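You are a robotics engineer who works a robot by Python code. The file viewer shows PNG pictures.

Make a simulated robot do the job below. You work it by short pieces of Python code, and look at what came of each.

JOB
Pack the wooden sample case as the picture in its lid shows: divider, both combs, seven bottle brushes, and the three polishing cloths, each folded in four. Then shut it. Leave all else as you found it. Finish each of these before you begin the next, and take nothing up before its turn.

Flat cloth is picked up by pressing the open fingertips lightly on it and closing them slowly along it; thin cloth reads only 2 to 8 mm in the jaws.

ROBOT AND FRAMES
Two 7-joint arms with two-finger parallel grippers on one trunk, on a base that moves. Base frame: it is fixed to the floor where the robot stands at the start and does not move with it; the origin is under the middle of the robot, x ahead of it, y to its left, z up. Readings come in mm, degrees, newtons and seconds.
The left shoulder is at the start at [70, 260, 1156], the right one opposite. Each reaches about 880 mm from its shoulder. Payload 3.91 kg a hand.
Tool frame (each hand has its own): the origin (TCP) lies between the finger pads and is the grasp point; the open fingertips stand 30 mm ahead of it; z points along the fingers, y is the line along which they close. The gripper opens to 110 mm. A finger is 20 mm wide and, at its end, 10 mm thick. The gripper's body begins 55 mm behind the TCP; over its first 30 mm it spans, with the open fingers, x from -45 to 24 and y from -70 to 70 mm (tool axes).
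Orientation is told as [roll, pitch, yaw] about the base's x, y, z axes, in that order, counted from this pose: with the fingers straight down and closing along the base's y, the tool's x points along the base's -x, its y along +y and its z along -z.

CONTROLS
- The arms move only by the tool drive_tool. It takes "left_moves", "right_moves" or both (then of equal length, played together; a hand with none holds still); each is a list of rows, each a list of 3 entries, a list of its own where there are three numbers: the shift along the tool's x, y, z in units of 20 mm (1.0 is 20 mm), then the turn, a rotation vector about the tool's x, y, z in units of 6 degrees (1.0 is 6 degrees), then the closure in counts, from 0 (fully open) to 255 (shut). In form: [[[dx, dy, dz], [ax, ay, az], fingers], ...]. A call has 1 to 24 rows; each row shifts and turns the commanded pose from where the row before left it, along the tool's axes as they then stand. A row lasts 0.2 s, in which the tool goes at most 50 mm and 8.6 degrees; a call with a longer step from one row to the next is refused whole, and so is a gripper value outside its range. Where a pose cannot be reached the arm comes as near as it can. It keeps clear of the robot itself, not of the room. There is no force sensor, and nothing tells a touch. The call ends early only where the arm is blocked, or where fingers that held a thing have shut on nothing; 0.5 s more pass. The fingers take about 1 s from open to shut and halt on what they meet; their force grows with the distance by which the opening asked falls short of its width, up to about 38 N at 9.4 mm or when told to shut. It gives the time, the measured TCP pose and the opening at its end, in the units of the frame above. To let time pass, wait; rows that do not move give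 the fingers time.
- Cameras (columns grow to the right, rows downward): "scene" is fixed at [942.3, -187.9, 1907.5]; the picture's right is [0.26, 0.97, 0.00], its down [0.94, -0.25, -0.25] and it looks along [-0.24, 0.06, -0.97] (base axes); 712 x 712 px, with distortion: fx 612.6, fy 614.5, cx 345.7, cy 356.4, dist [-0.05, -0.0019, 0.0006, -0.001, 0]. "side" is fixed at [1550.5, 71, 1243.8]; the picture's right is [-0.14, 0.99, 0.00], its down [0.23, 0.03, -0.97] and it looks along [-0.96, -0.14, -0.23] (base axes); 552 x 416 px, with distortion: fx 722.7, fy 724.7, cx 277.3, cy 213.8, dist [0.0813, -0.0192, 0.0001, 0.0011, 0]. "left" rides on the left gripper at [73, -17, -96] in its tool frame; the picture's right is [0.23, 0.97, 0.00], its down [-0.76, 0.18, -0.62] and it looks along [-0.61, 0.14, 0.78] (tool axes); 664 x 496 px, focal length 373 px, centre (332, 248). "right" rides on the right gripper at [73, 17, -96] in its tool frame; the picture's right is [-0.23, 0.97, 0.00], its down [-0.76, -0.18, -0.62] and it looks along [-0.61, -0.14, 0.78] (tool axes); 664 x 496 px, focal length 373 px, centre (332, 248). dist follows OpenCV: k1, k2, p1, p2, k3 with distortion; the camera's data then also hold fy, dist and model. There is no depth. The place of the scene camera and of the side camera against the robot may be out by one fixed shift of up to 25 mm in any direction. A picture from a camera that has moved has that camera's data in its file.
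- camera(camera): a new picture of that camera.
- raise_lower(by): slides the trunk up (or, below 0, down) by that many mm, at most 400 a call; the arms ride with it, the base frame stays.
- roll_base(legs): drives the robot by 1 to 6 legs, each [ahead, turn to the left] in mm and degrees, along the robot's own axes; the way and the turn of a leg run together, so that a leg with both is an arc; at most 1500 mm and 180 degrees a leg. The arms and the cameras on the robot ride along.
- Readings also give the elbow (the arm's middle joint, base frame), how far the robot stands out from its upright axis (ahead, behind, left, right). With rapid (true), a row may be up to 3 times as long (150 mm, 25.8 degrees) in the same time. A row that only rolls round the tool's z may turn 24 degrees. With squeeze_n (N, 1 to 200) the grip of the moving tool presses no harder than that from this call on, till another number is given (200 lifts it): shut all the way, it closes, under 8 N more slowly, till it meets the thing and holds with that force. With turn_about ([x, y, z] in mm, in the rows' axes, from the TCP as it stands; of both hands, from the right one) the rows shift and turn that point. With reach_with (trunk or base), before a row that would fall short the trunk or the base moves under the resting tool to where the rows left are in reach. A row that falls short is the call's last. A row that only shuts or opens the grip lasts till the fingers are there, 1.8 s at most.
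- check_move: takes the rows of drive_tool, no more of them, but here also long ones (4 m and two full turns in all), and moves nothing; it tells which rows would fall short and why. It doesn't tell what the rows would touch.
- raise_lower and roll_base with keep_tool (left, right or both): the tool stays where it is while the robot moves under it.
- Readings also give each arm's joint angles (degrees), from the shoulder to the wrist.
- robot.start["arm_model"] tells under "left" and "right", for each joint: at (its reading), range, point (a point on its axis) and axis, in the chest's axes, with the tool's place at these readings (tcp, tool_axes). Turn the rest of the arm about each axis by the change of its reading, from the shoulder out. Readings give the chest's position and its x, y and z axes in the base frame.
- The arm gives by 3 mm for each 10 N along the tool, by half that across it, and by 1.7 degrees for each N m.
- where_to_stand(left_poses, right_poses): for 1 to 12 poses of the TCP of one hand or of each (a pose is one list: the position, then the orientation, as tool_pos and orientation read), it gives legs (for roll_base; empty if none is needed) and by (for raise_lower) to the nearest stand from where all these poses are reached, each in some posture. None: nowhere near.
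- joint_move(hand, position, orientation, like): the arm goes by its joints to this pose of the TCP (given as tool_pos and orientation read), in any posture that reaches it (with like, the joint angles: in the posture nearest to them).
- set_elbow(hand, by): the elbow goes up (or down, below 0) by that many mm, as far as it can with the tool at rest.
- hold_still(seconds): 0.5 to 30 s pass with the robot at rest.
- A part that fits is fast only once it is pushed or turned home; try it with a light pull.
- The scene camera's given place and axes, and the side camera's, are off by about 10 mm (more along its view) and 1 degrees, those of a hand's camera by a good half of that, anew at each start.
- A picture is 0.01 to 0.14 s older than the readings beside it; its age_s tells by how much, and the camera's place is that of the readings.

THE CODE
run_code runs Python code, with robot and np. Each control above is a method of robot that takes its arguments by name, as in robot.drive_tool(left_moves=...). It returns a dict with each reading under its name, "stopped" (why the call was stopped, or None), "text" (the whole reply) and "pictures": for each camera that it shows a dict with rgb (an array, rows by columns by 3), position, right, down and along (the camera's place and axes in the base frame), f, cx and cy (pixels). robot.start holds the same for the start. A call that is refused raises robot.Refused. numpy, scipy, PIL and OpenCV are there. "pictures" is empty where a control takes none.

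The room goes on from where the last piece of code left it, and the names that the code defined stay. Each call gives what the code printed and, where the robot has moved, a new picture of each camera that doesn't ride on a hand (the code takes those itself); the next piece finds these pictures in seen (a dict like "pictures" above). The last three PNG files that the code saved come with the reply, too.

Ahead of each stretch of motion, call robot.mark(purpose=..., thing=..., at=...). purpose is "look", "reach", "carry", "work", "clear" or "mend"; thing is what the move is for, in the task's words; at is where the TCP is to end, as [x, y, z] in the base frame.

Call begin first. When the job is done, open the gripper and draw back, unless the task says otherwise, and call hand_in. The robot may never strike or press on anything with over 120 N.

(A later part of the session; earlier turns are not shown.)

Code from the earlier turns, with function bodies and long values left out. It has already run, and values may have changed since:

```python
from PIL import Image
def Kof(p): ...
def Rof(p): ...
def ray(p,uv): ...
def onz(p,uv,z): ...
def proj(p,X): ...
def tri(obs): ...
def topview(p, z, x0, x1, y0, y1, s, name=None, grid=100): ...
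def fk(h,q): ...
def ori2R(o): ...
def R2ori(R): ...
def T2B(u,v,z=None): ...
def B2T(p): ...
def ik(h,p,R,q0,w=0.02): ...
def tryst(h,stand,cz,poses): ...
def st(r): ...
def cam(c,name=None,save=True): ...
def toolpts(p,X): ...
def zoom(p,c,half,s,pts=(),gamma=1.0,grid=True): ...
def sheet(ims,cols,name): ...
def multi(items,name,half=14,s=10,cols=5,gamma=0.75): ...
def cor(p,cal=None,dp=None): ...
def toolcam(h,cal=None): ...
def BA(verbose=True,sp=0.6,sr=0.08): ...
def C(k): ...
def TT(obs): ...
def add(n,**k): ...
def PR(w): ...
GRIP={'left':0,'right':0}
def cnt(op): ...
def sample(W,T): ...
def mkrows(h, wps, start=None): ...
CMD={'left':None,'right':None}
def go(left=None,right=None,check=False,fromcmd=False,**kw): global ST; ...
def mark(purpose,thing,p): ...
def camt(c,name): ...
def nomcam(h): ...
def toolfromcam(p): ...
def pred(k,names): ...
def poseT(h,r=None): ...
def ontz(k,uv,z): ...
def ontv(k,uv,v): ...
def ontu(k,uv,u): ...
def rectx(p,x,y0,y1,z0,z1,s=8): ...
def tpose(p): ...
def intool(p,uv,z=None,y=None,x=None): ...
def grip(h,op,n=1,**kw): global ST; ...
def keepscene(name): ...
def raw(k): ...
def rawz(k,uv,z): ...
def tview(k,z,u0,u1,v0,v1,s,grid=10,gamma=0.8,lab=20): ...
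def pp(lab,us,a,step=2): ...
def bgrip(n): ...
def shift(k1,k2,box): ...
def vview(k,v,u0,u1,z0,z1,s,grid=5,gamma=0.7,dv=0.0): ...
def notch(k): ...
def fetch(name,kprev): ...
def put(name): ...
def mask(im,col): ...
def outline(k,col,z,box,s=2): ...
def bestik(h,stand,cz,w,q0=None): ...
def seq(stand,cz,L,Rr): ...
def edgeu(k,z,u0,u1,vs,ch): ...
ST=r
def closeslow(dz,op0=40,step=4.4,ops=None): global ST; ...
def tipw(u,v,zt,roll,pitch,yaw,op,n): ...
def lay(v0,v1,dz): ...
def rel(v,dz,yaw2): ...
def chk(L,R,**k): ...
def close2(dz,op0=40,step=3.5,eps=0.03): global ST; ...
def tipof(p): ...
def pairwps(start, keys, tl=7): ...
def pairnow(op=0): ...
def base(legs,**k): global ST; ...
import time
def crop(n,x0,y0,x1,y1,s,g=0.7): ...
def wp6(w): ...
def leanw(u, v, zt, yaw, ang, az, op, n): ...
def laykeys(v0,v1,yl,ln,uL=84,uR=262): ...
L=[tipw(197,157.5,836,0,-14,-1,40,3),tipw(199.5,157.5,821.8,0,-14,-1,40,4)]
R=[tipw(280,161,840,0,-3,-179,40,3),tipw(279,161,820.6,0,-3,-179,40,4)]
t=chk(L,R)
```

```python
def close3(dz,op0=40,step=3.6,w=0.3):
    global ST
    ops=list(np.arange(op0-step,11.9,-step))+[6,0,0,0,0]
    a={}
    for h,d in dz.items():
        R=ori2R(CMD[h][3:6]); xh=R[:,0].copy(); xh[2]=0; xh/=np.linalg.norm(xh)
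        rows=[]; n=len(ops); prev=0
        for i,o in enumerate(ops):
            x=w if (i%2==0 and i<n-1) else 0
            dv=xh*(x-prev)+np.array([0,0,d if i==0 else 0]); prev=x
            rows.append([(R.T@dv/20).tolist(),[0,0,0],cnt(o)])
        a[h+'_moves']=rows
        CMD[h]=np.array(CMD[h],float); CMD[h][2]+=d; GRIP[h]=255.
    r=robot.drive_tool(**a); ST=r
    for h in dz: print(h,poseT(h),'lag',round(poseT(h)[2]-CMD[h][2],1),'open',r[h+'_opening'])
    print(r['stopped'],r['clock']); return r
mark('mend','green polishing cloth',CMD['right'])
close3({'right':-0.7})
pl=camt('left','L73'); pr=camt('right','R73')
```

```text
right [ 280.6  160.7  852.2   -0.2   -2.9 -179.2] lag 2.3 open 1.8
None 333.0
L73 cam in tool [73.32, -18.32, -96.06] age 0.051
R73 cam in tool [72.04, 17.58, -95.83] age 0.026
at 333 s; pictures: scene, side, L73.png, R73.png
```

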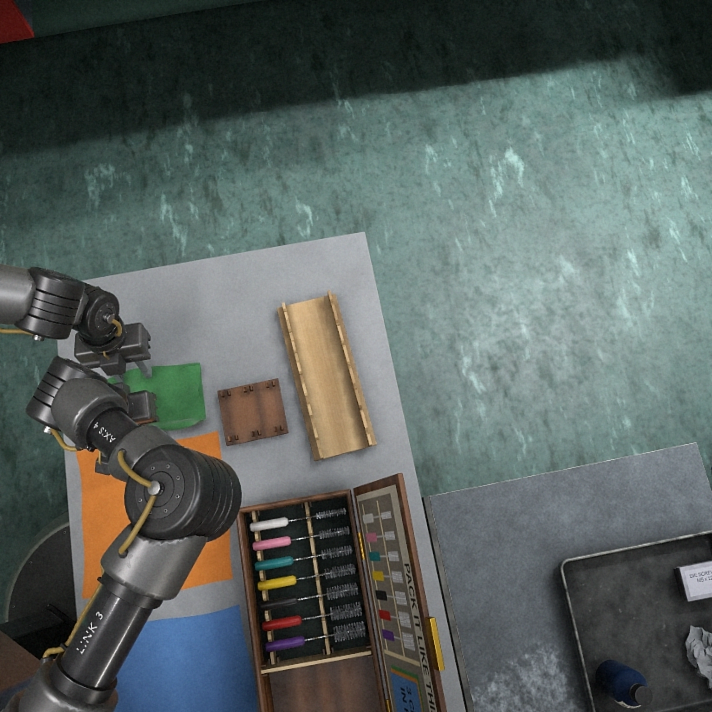

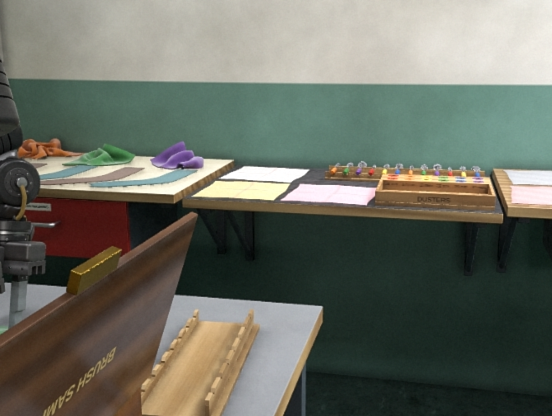

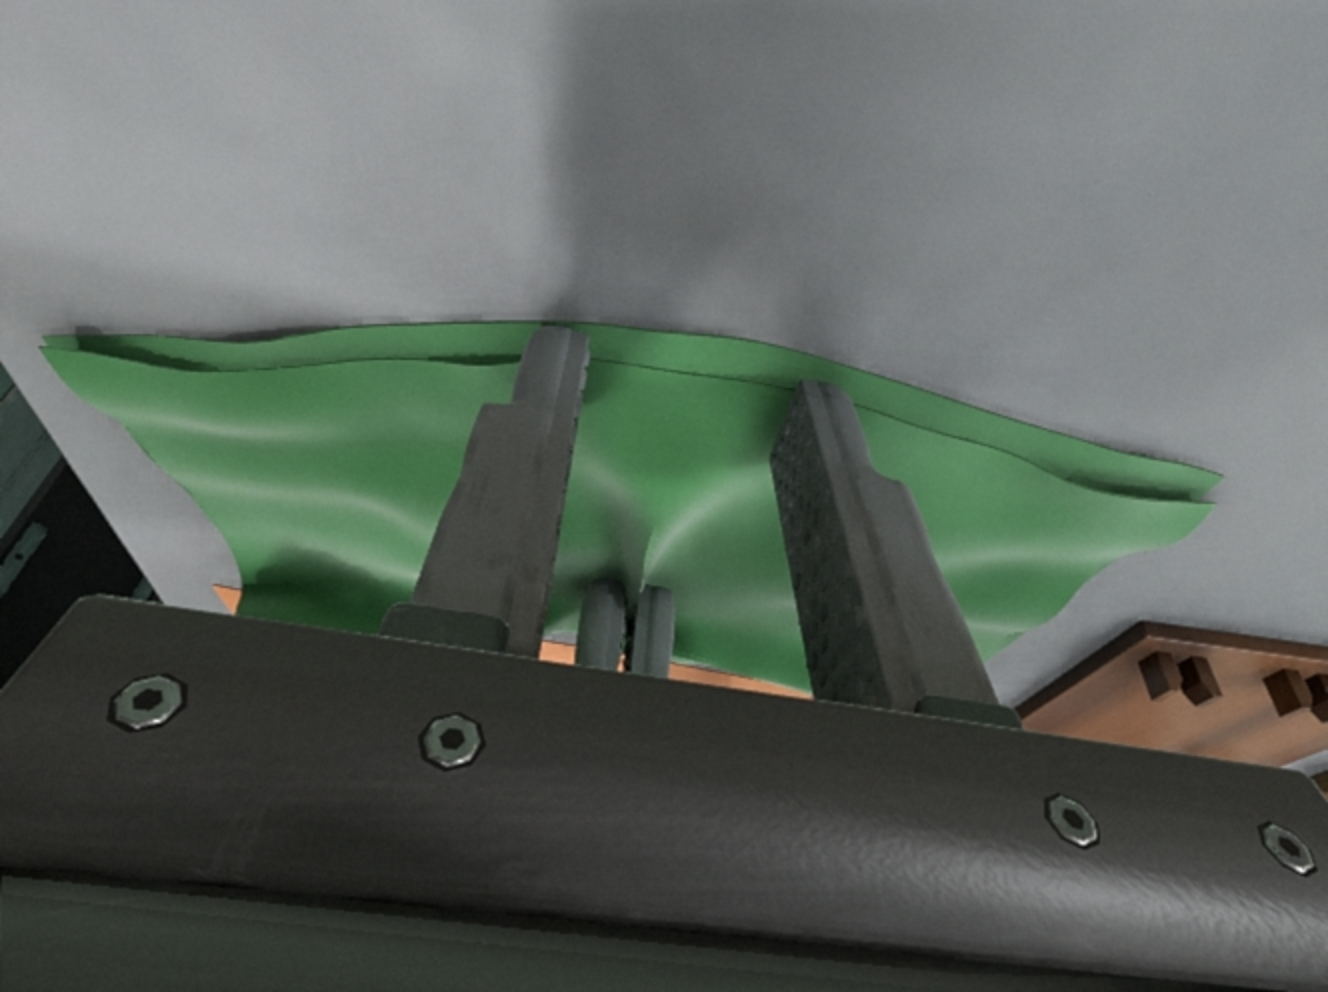

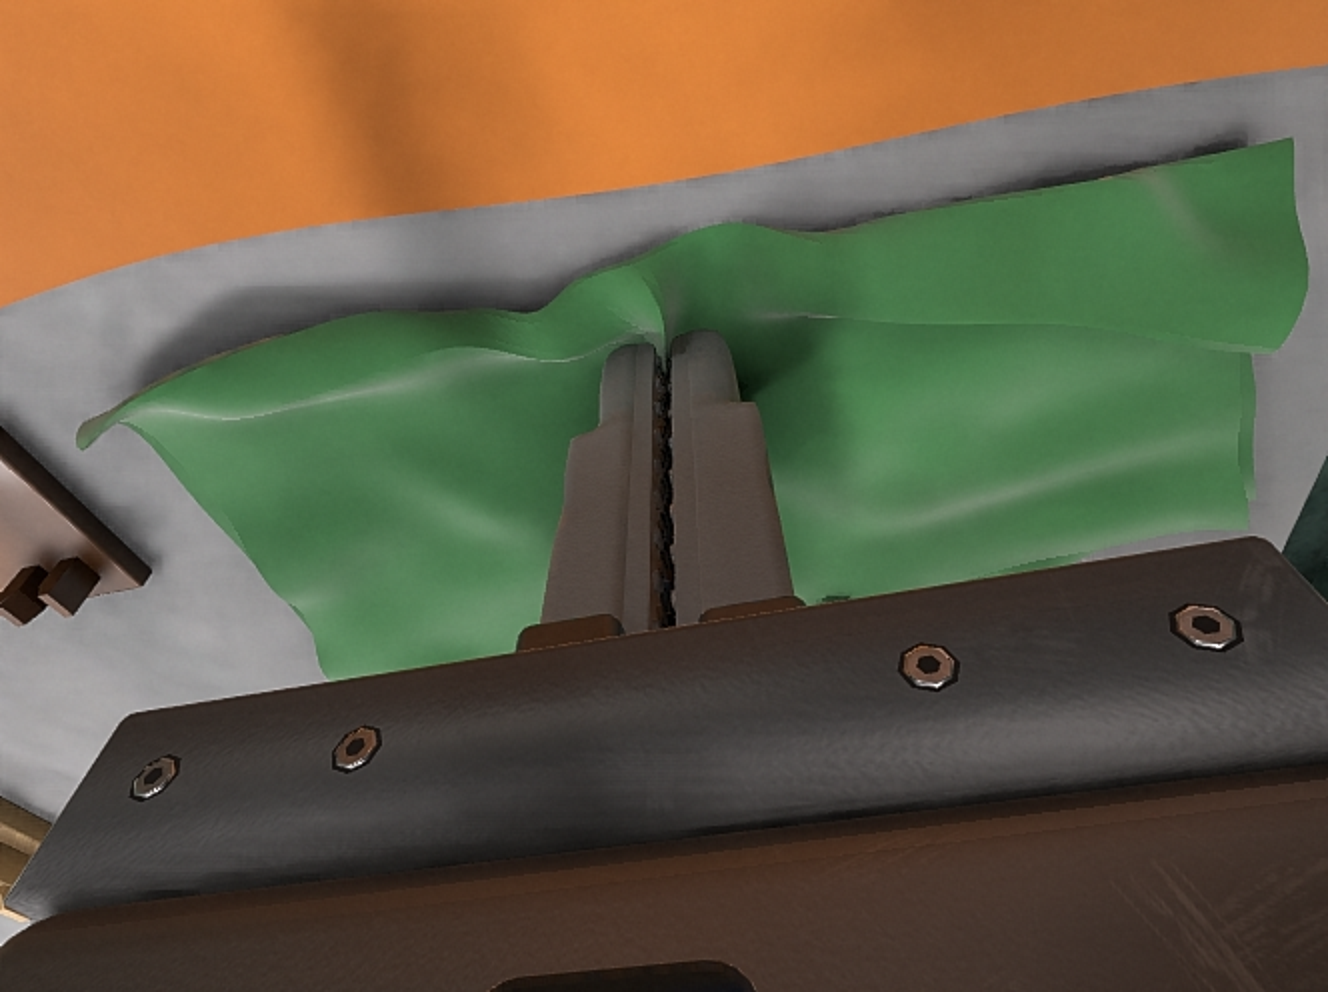

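```python
R=[tipw(281,161,828,0,-3,-179,0,2),tipw(296,161,829,0,-3,-179,0,4)]
mark('mend','green polishing cloth',R[-1])
go(right=R,fromcmd=True)
pl=camt('left','L74'); pr=camt('right','R74')
Image.fromarray(np.hstack([tview('R74',821,160,330,20,300,3),tview('L74',820,160,330,20,300,3)])).save('t1.png')
```

```text
right_moves 6 rows, max step 4.6 0.0
right at [ 297.9  160.7  859.    -0.1   -3.  -179.2] err [ 0.3 -0.3  0.  -0.1 -0.  -0.2] open 1.8 q [98.0, 5.0, -108.0, 104.0, -70.0, 1.0, 146.0]
stopped None t 334.5 chest z 1155.2
L74 cam in tool [73.43, -18.4, -96.05] age 0.039
R74 cam in tool [71.86, 17.55, -95.92] age 0.047
at 335 s; pictures: scene, side, L74.png, R74.png, t1.png
```

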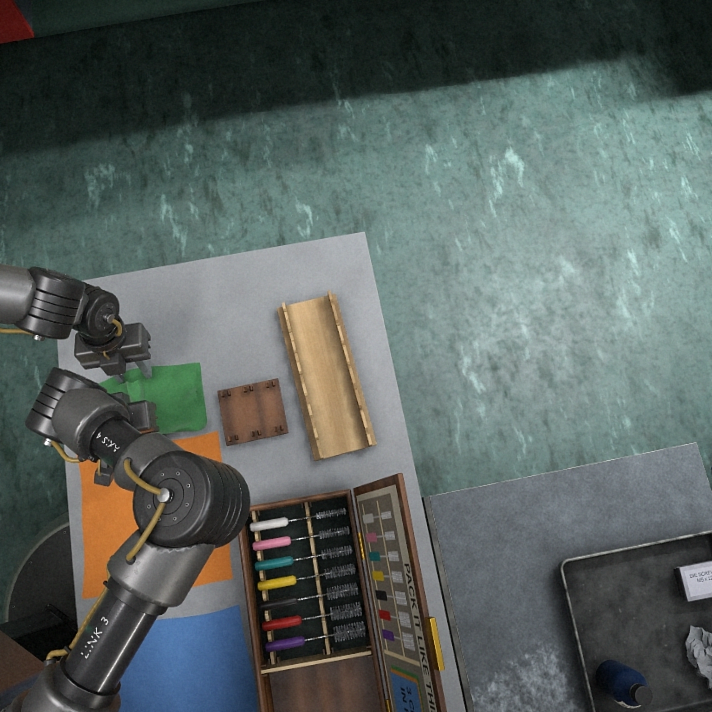

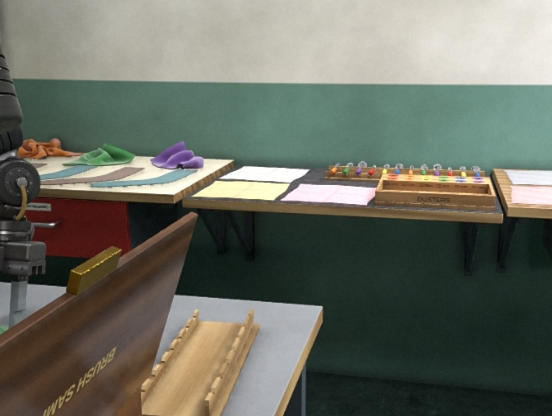

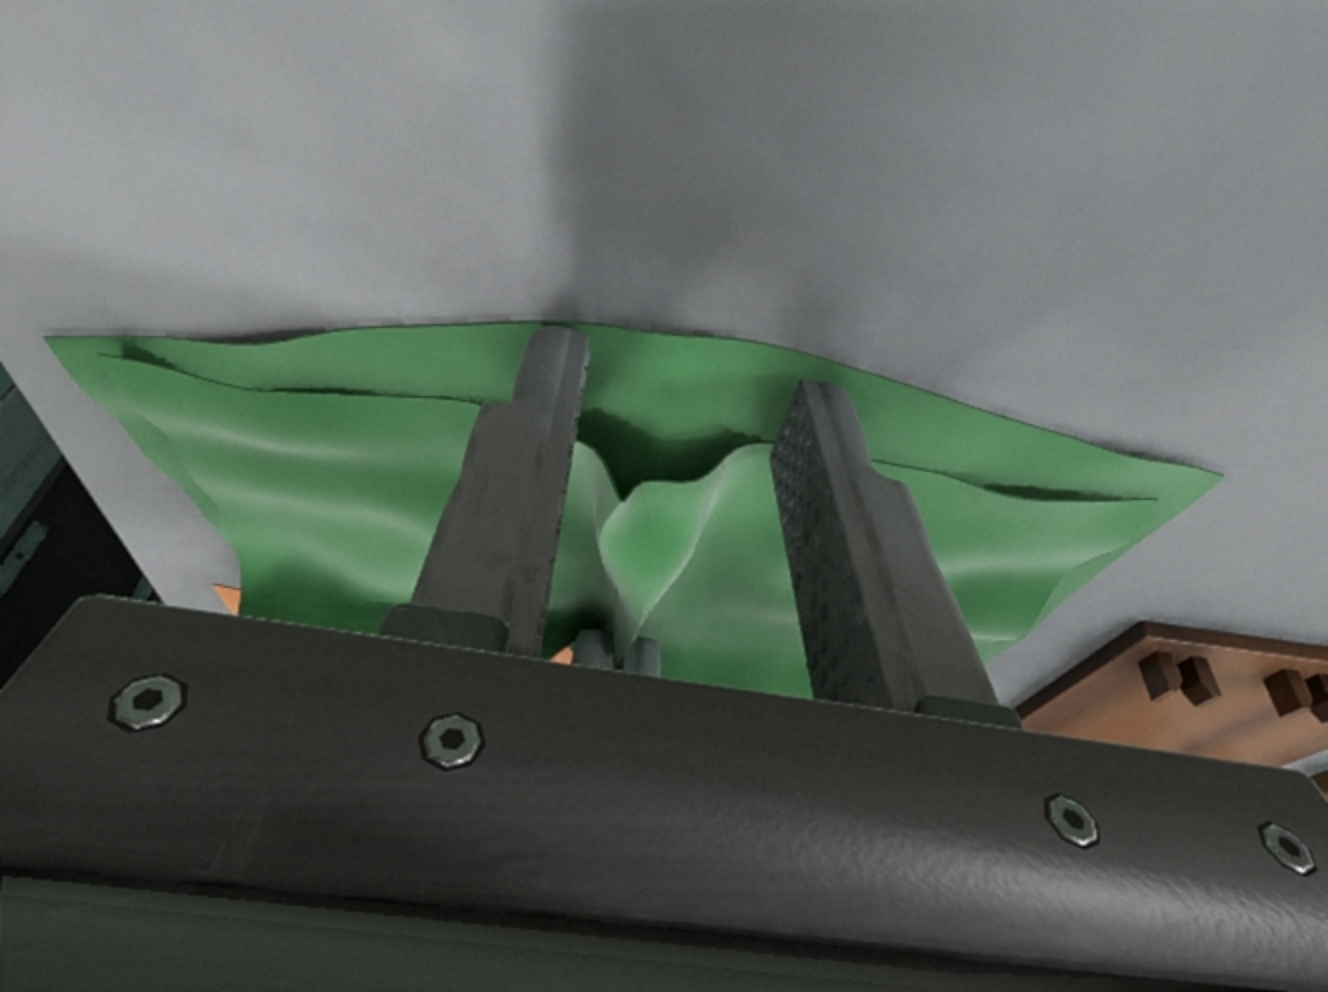

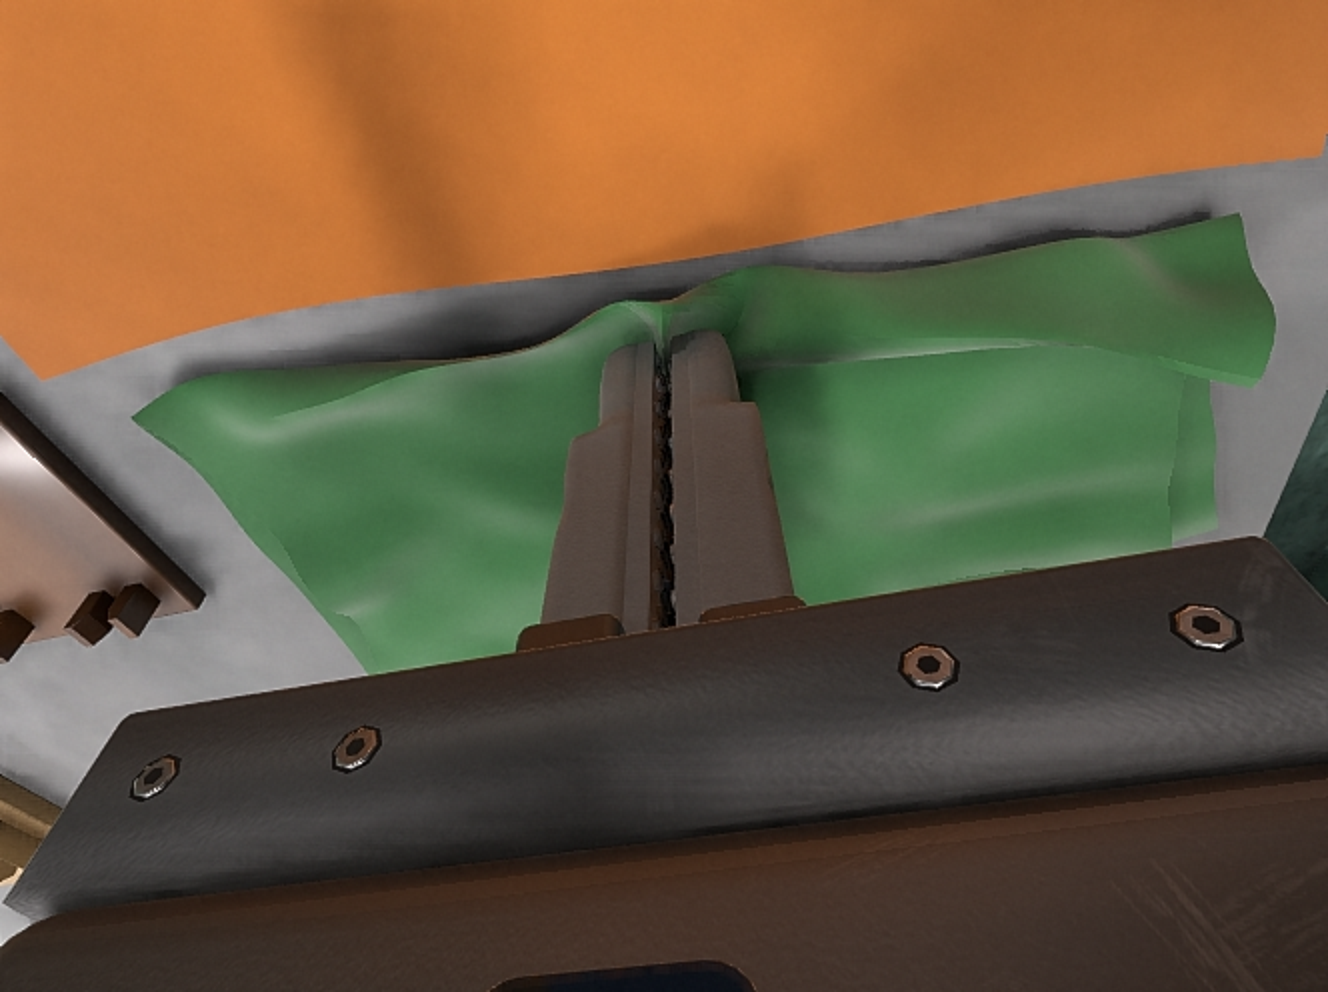

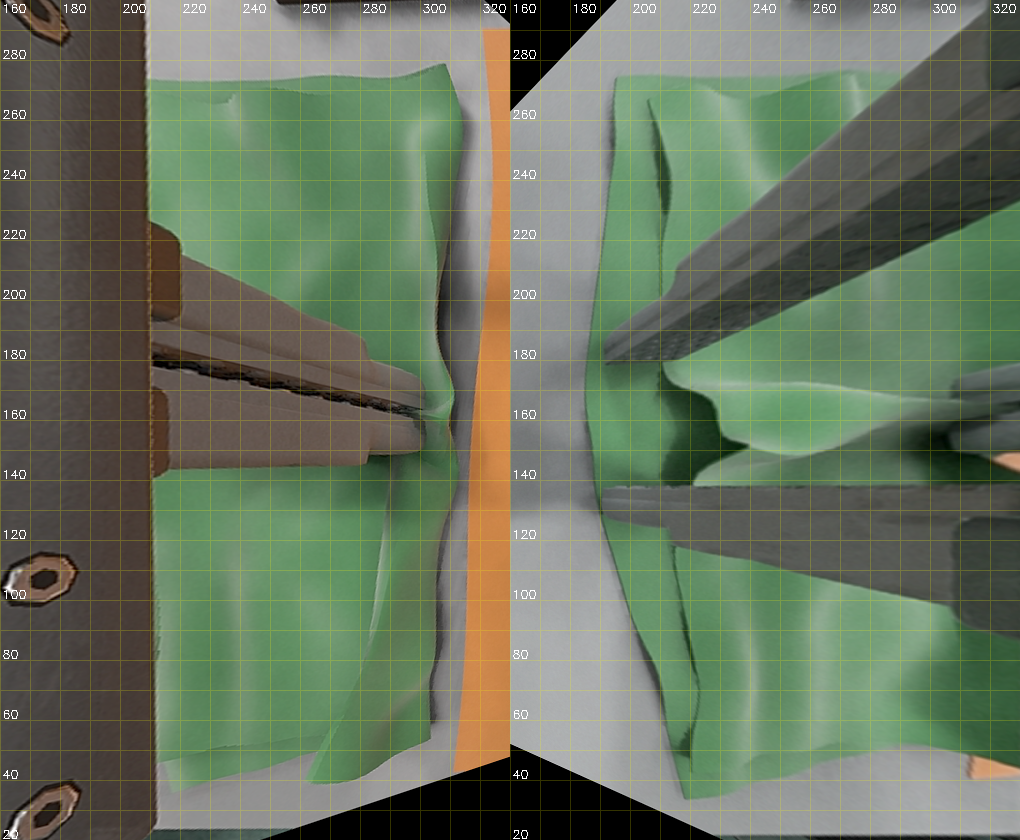

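```python
L=[tipw(200,157,826.5,0,-12,-1,40,2),tipw(203,156.5,826,0,-7,-1,40,2),tipw(203,156.5,820.2,0,-7,-1,40,3)]
t=chk(L,None); print(t)
if 'every row' in t:
    mark('mend','green polishing cloth',L[-1])
    go(left=L,fromcmd=True)
    lag=poseT('left')[2]-CMD['left'][2]; print(lag)
    close2({'left':float(np.clip(lag-2.2,-2,1))},op0=40,step=4.5,eps=0.04)
    pl=camt('left','L75')
    Image.fromarray(crop('L75',270,110,450,230,7,0.8)).save('z1.png')
```

```text
every row is in reach
left_moves 7 rows, max step 3.1 2.9
left at [198.5 156.6 852.2  -0.1  -7.2  -0.8] err [-0.8  0.   2.3 -0.1 -0.2  0.2] open 39.2 q [104.0, 1.0, -126.0, 85.0, -50.0, 23.0, 38.0]
stopped None t 336.2 chest z 1155.3
2.2736154507601896
left [198.6 156.8 852.1   0.2  -6.9  -1.1] lag 2.5 open 2.0
None 344.9
L75 cam in tool [73.25, -18.37, -95.96] age 0.03
at 345 s; pictures: scene, side, L75.png, z1.png
```

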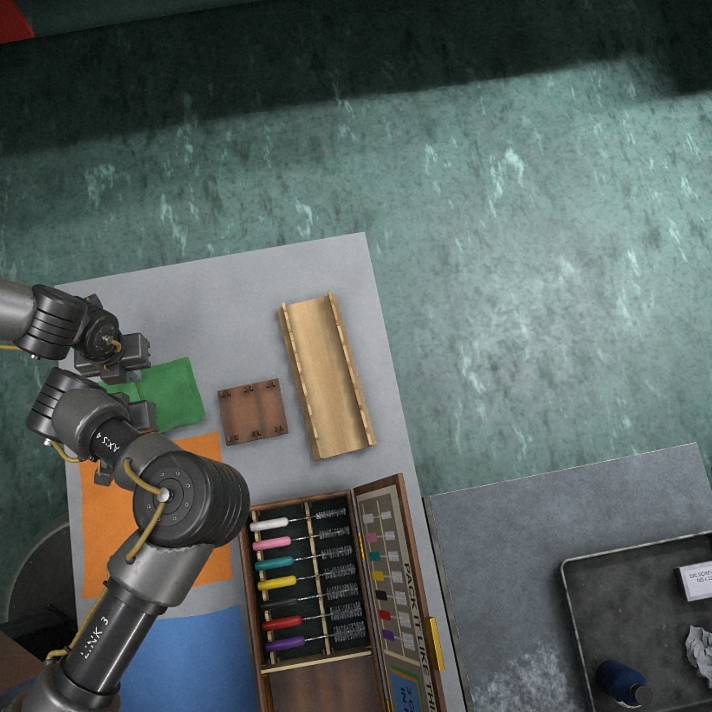

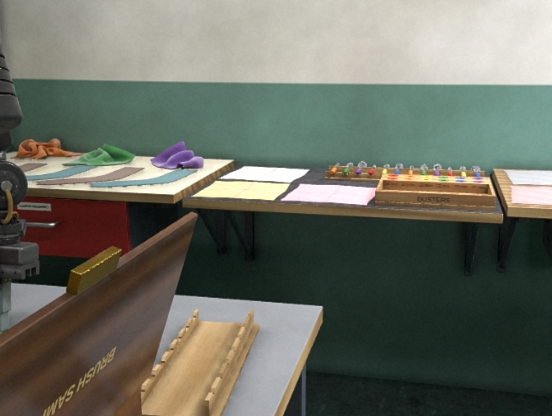

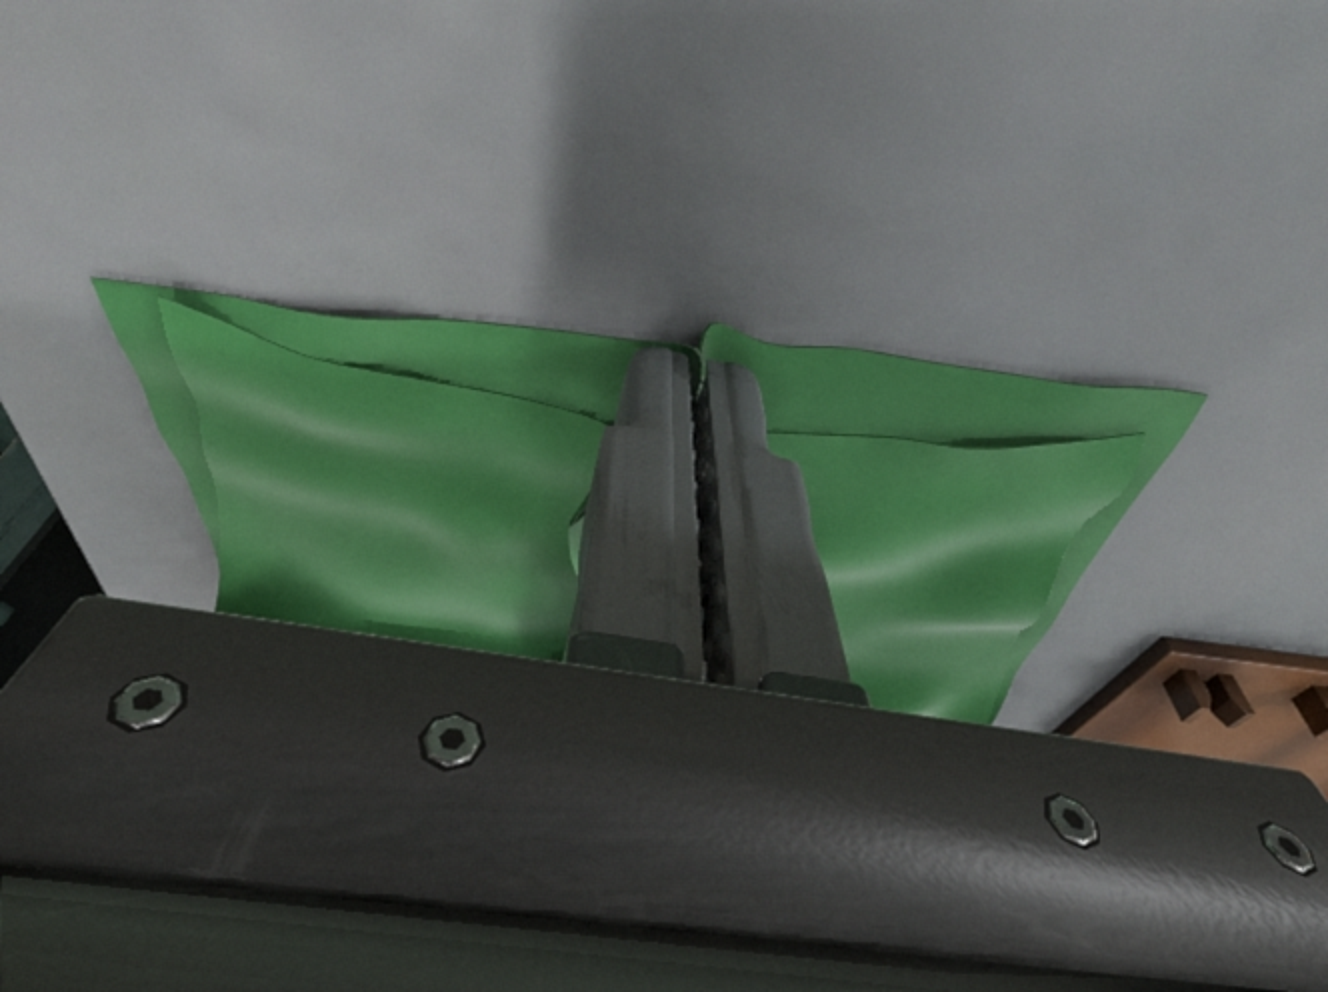

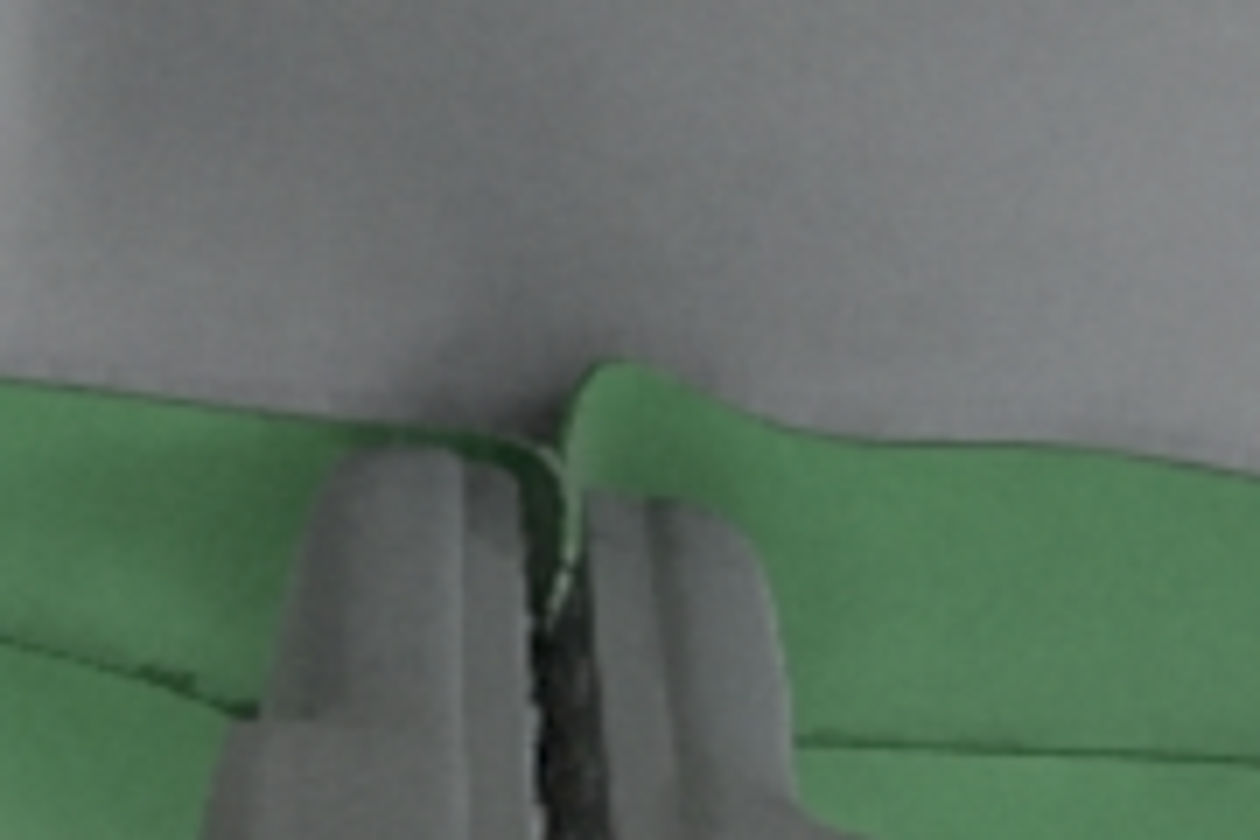

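```python
P0=pairnow(); print(np.round(P0,1))
L,R=pairwps(P0,[(P0[0]-8,P0[1],900,0,94,P0[5],0,6),(P0[0]-16,P0[1]+3,962,0,94,P0[5]+4,0,5),(228,170,1015,0,94,35,0,6),(215,182,1052,0,94,66,0,7)])
t=chk(L,R); print(t)
if 'every row' in t:
    mark('work','green polishing cloth',L[-1])
    go(left=L,right=R,fromcmd=True)
    time.sleep(2.4)
    pl=camt('left','L76'); pr=camt('right','R76')
```

```text
[249.5 158.8 824.4   0.   93.1   2.8   0. ]
every row is in reach
left_moves 24 rows, max step 14.2 5.8
right_moves 24 rows, max step 14.2 5.8
left at [ 193.3  136.1 1082.5   -0.1   -7.1   66.1] err [-1.1  0.4  0.7 -0.1 -0.1  0.1] open 2.0 q [124.0, 11.0, -106.0, 93.0, -70.0, 31.0, 104.0]
right at [ 235.7  228.5 1081.6   -0.2   -7.  -114.1] err [ 0.1  0.3 -0.2 -0.2 -0.  -0.1] open 1.8 q [126.0, 4.0, -116.0, 81.0, -65.0, 42.0, 62.0]
stopped None t 350.1 chest z 1155.1
L76 cam in tool [74.34, -17.13, -95.89] age 0.036
R76 cam in tool [71.15, 16.64, -95.54] age 0.044
at 351 s; pictures: scene, side, L76.png, R76.png
```

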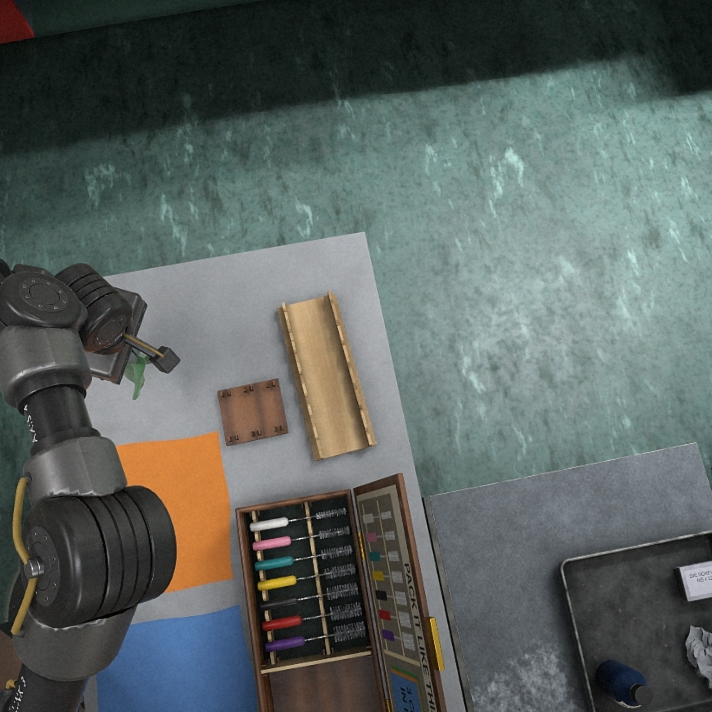

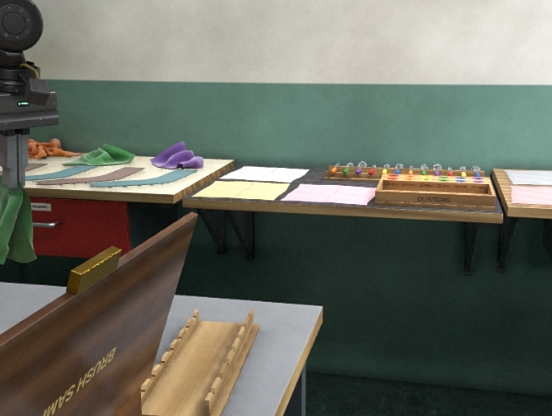

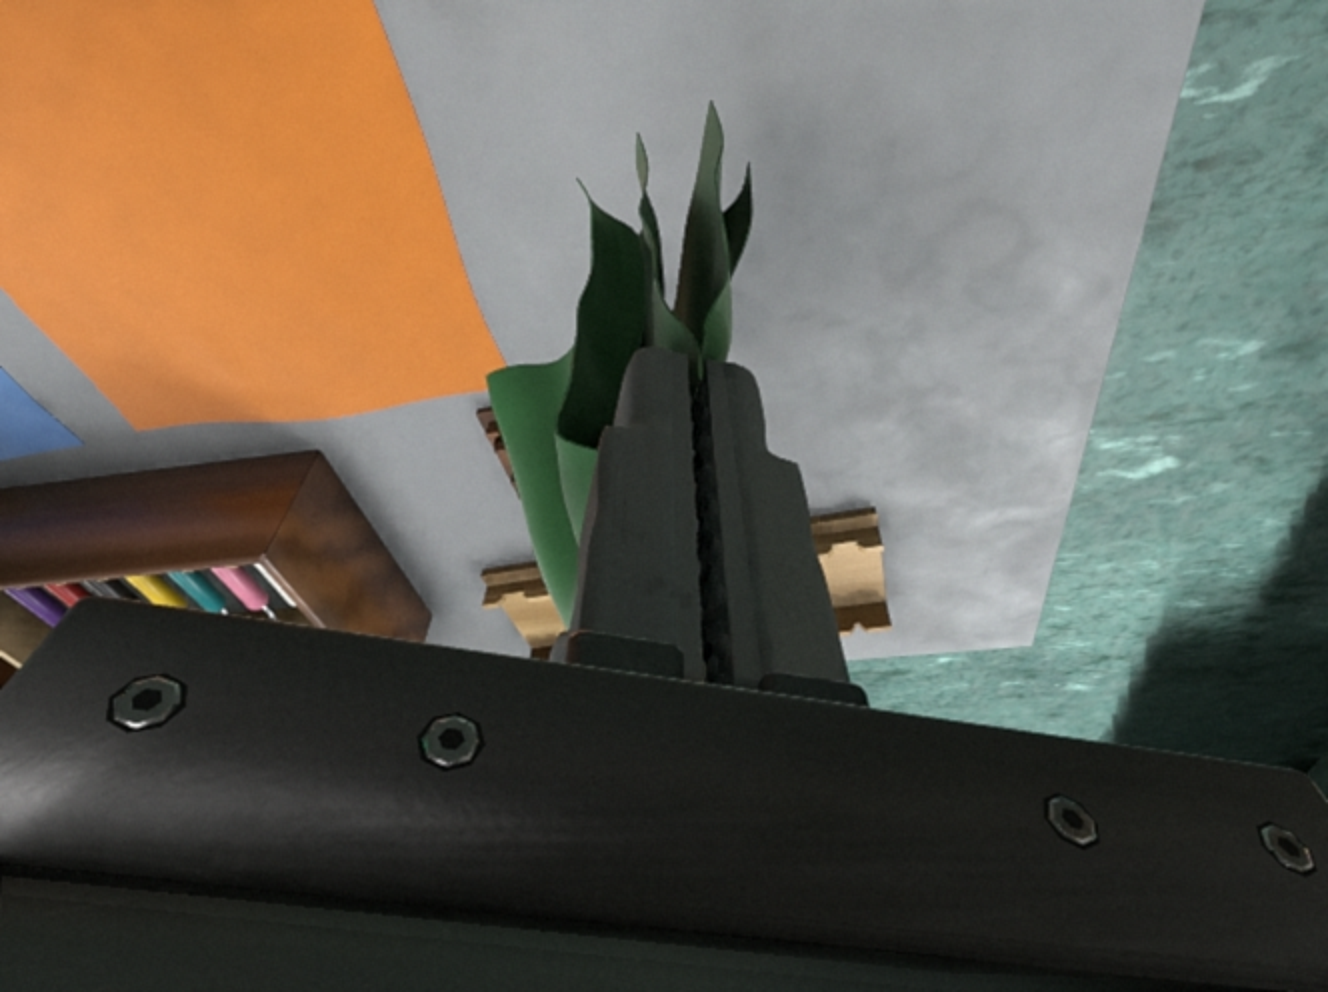

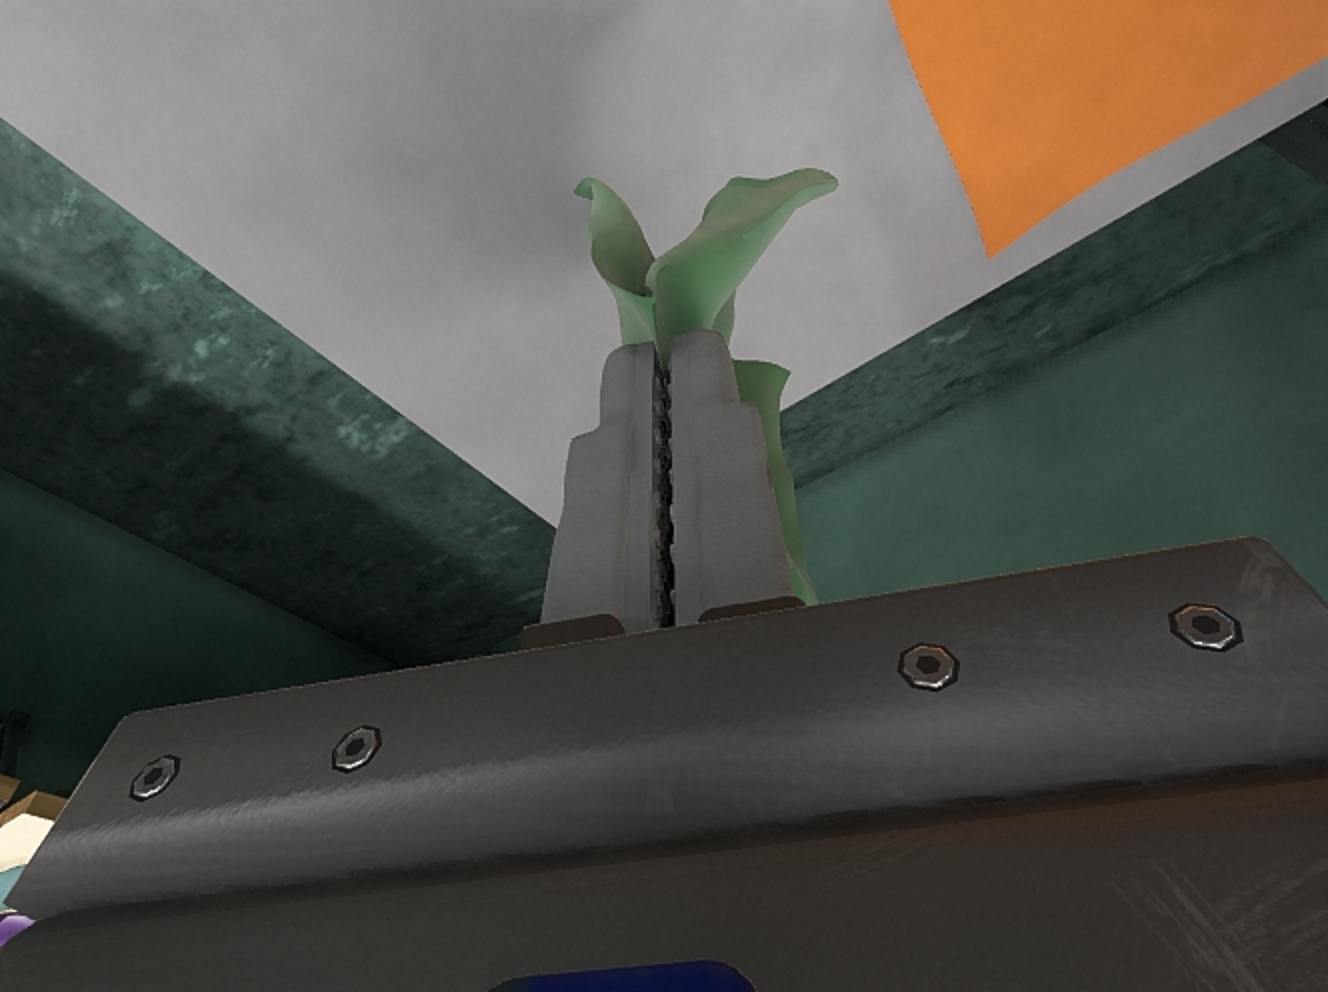

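```python
mark('carry','green polishing cloth',(740,335,1082))
base([[0,-66]])
time.sleep(2.4)
pl=camt('left','L77'); pr=camt('right','R77')
Image.fromarray(np.hstack([tview('L77',907,690,900,300,520,3),tview('R77',907,690,900,300,520,3)])).save('t1.png')
for z in (822,825,828,831): print(z,ontz('L52',(457.5,184),z),ontz('R52',(216,189),z))
```

```text
None t 354.0 base [ 619.4 -167.2] 71.5 chest z 1155.1
[ 730.3  343.2 1082.5   -0.2   -7.1   -0.7] [ 831.7  341.9 1081.7   -0.2   -7.   179.4] 2.0 1.8
L77 cam in tool [73.05, -18.56, -96.0] age 0.024
R77 cam in tool [72.41, 17.73, -95.7] age 0.032
822 [876.  491.2 822. ] [710.8 495.1 822. ]
825 [874.2 489.6 825. ] [712.7 493.6 825. ]
828 [872.3 488.1 828. ] [714.6 492.  828. ]
831 [870.5 486.5 831. ] [716.5 490.5 831. ]
at 355 s; pictures: scene, side, L77.png, R77.png, t1.png
```

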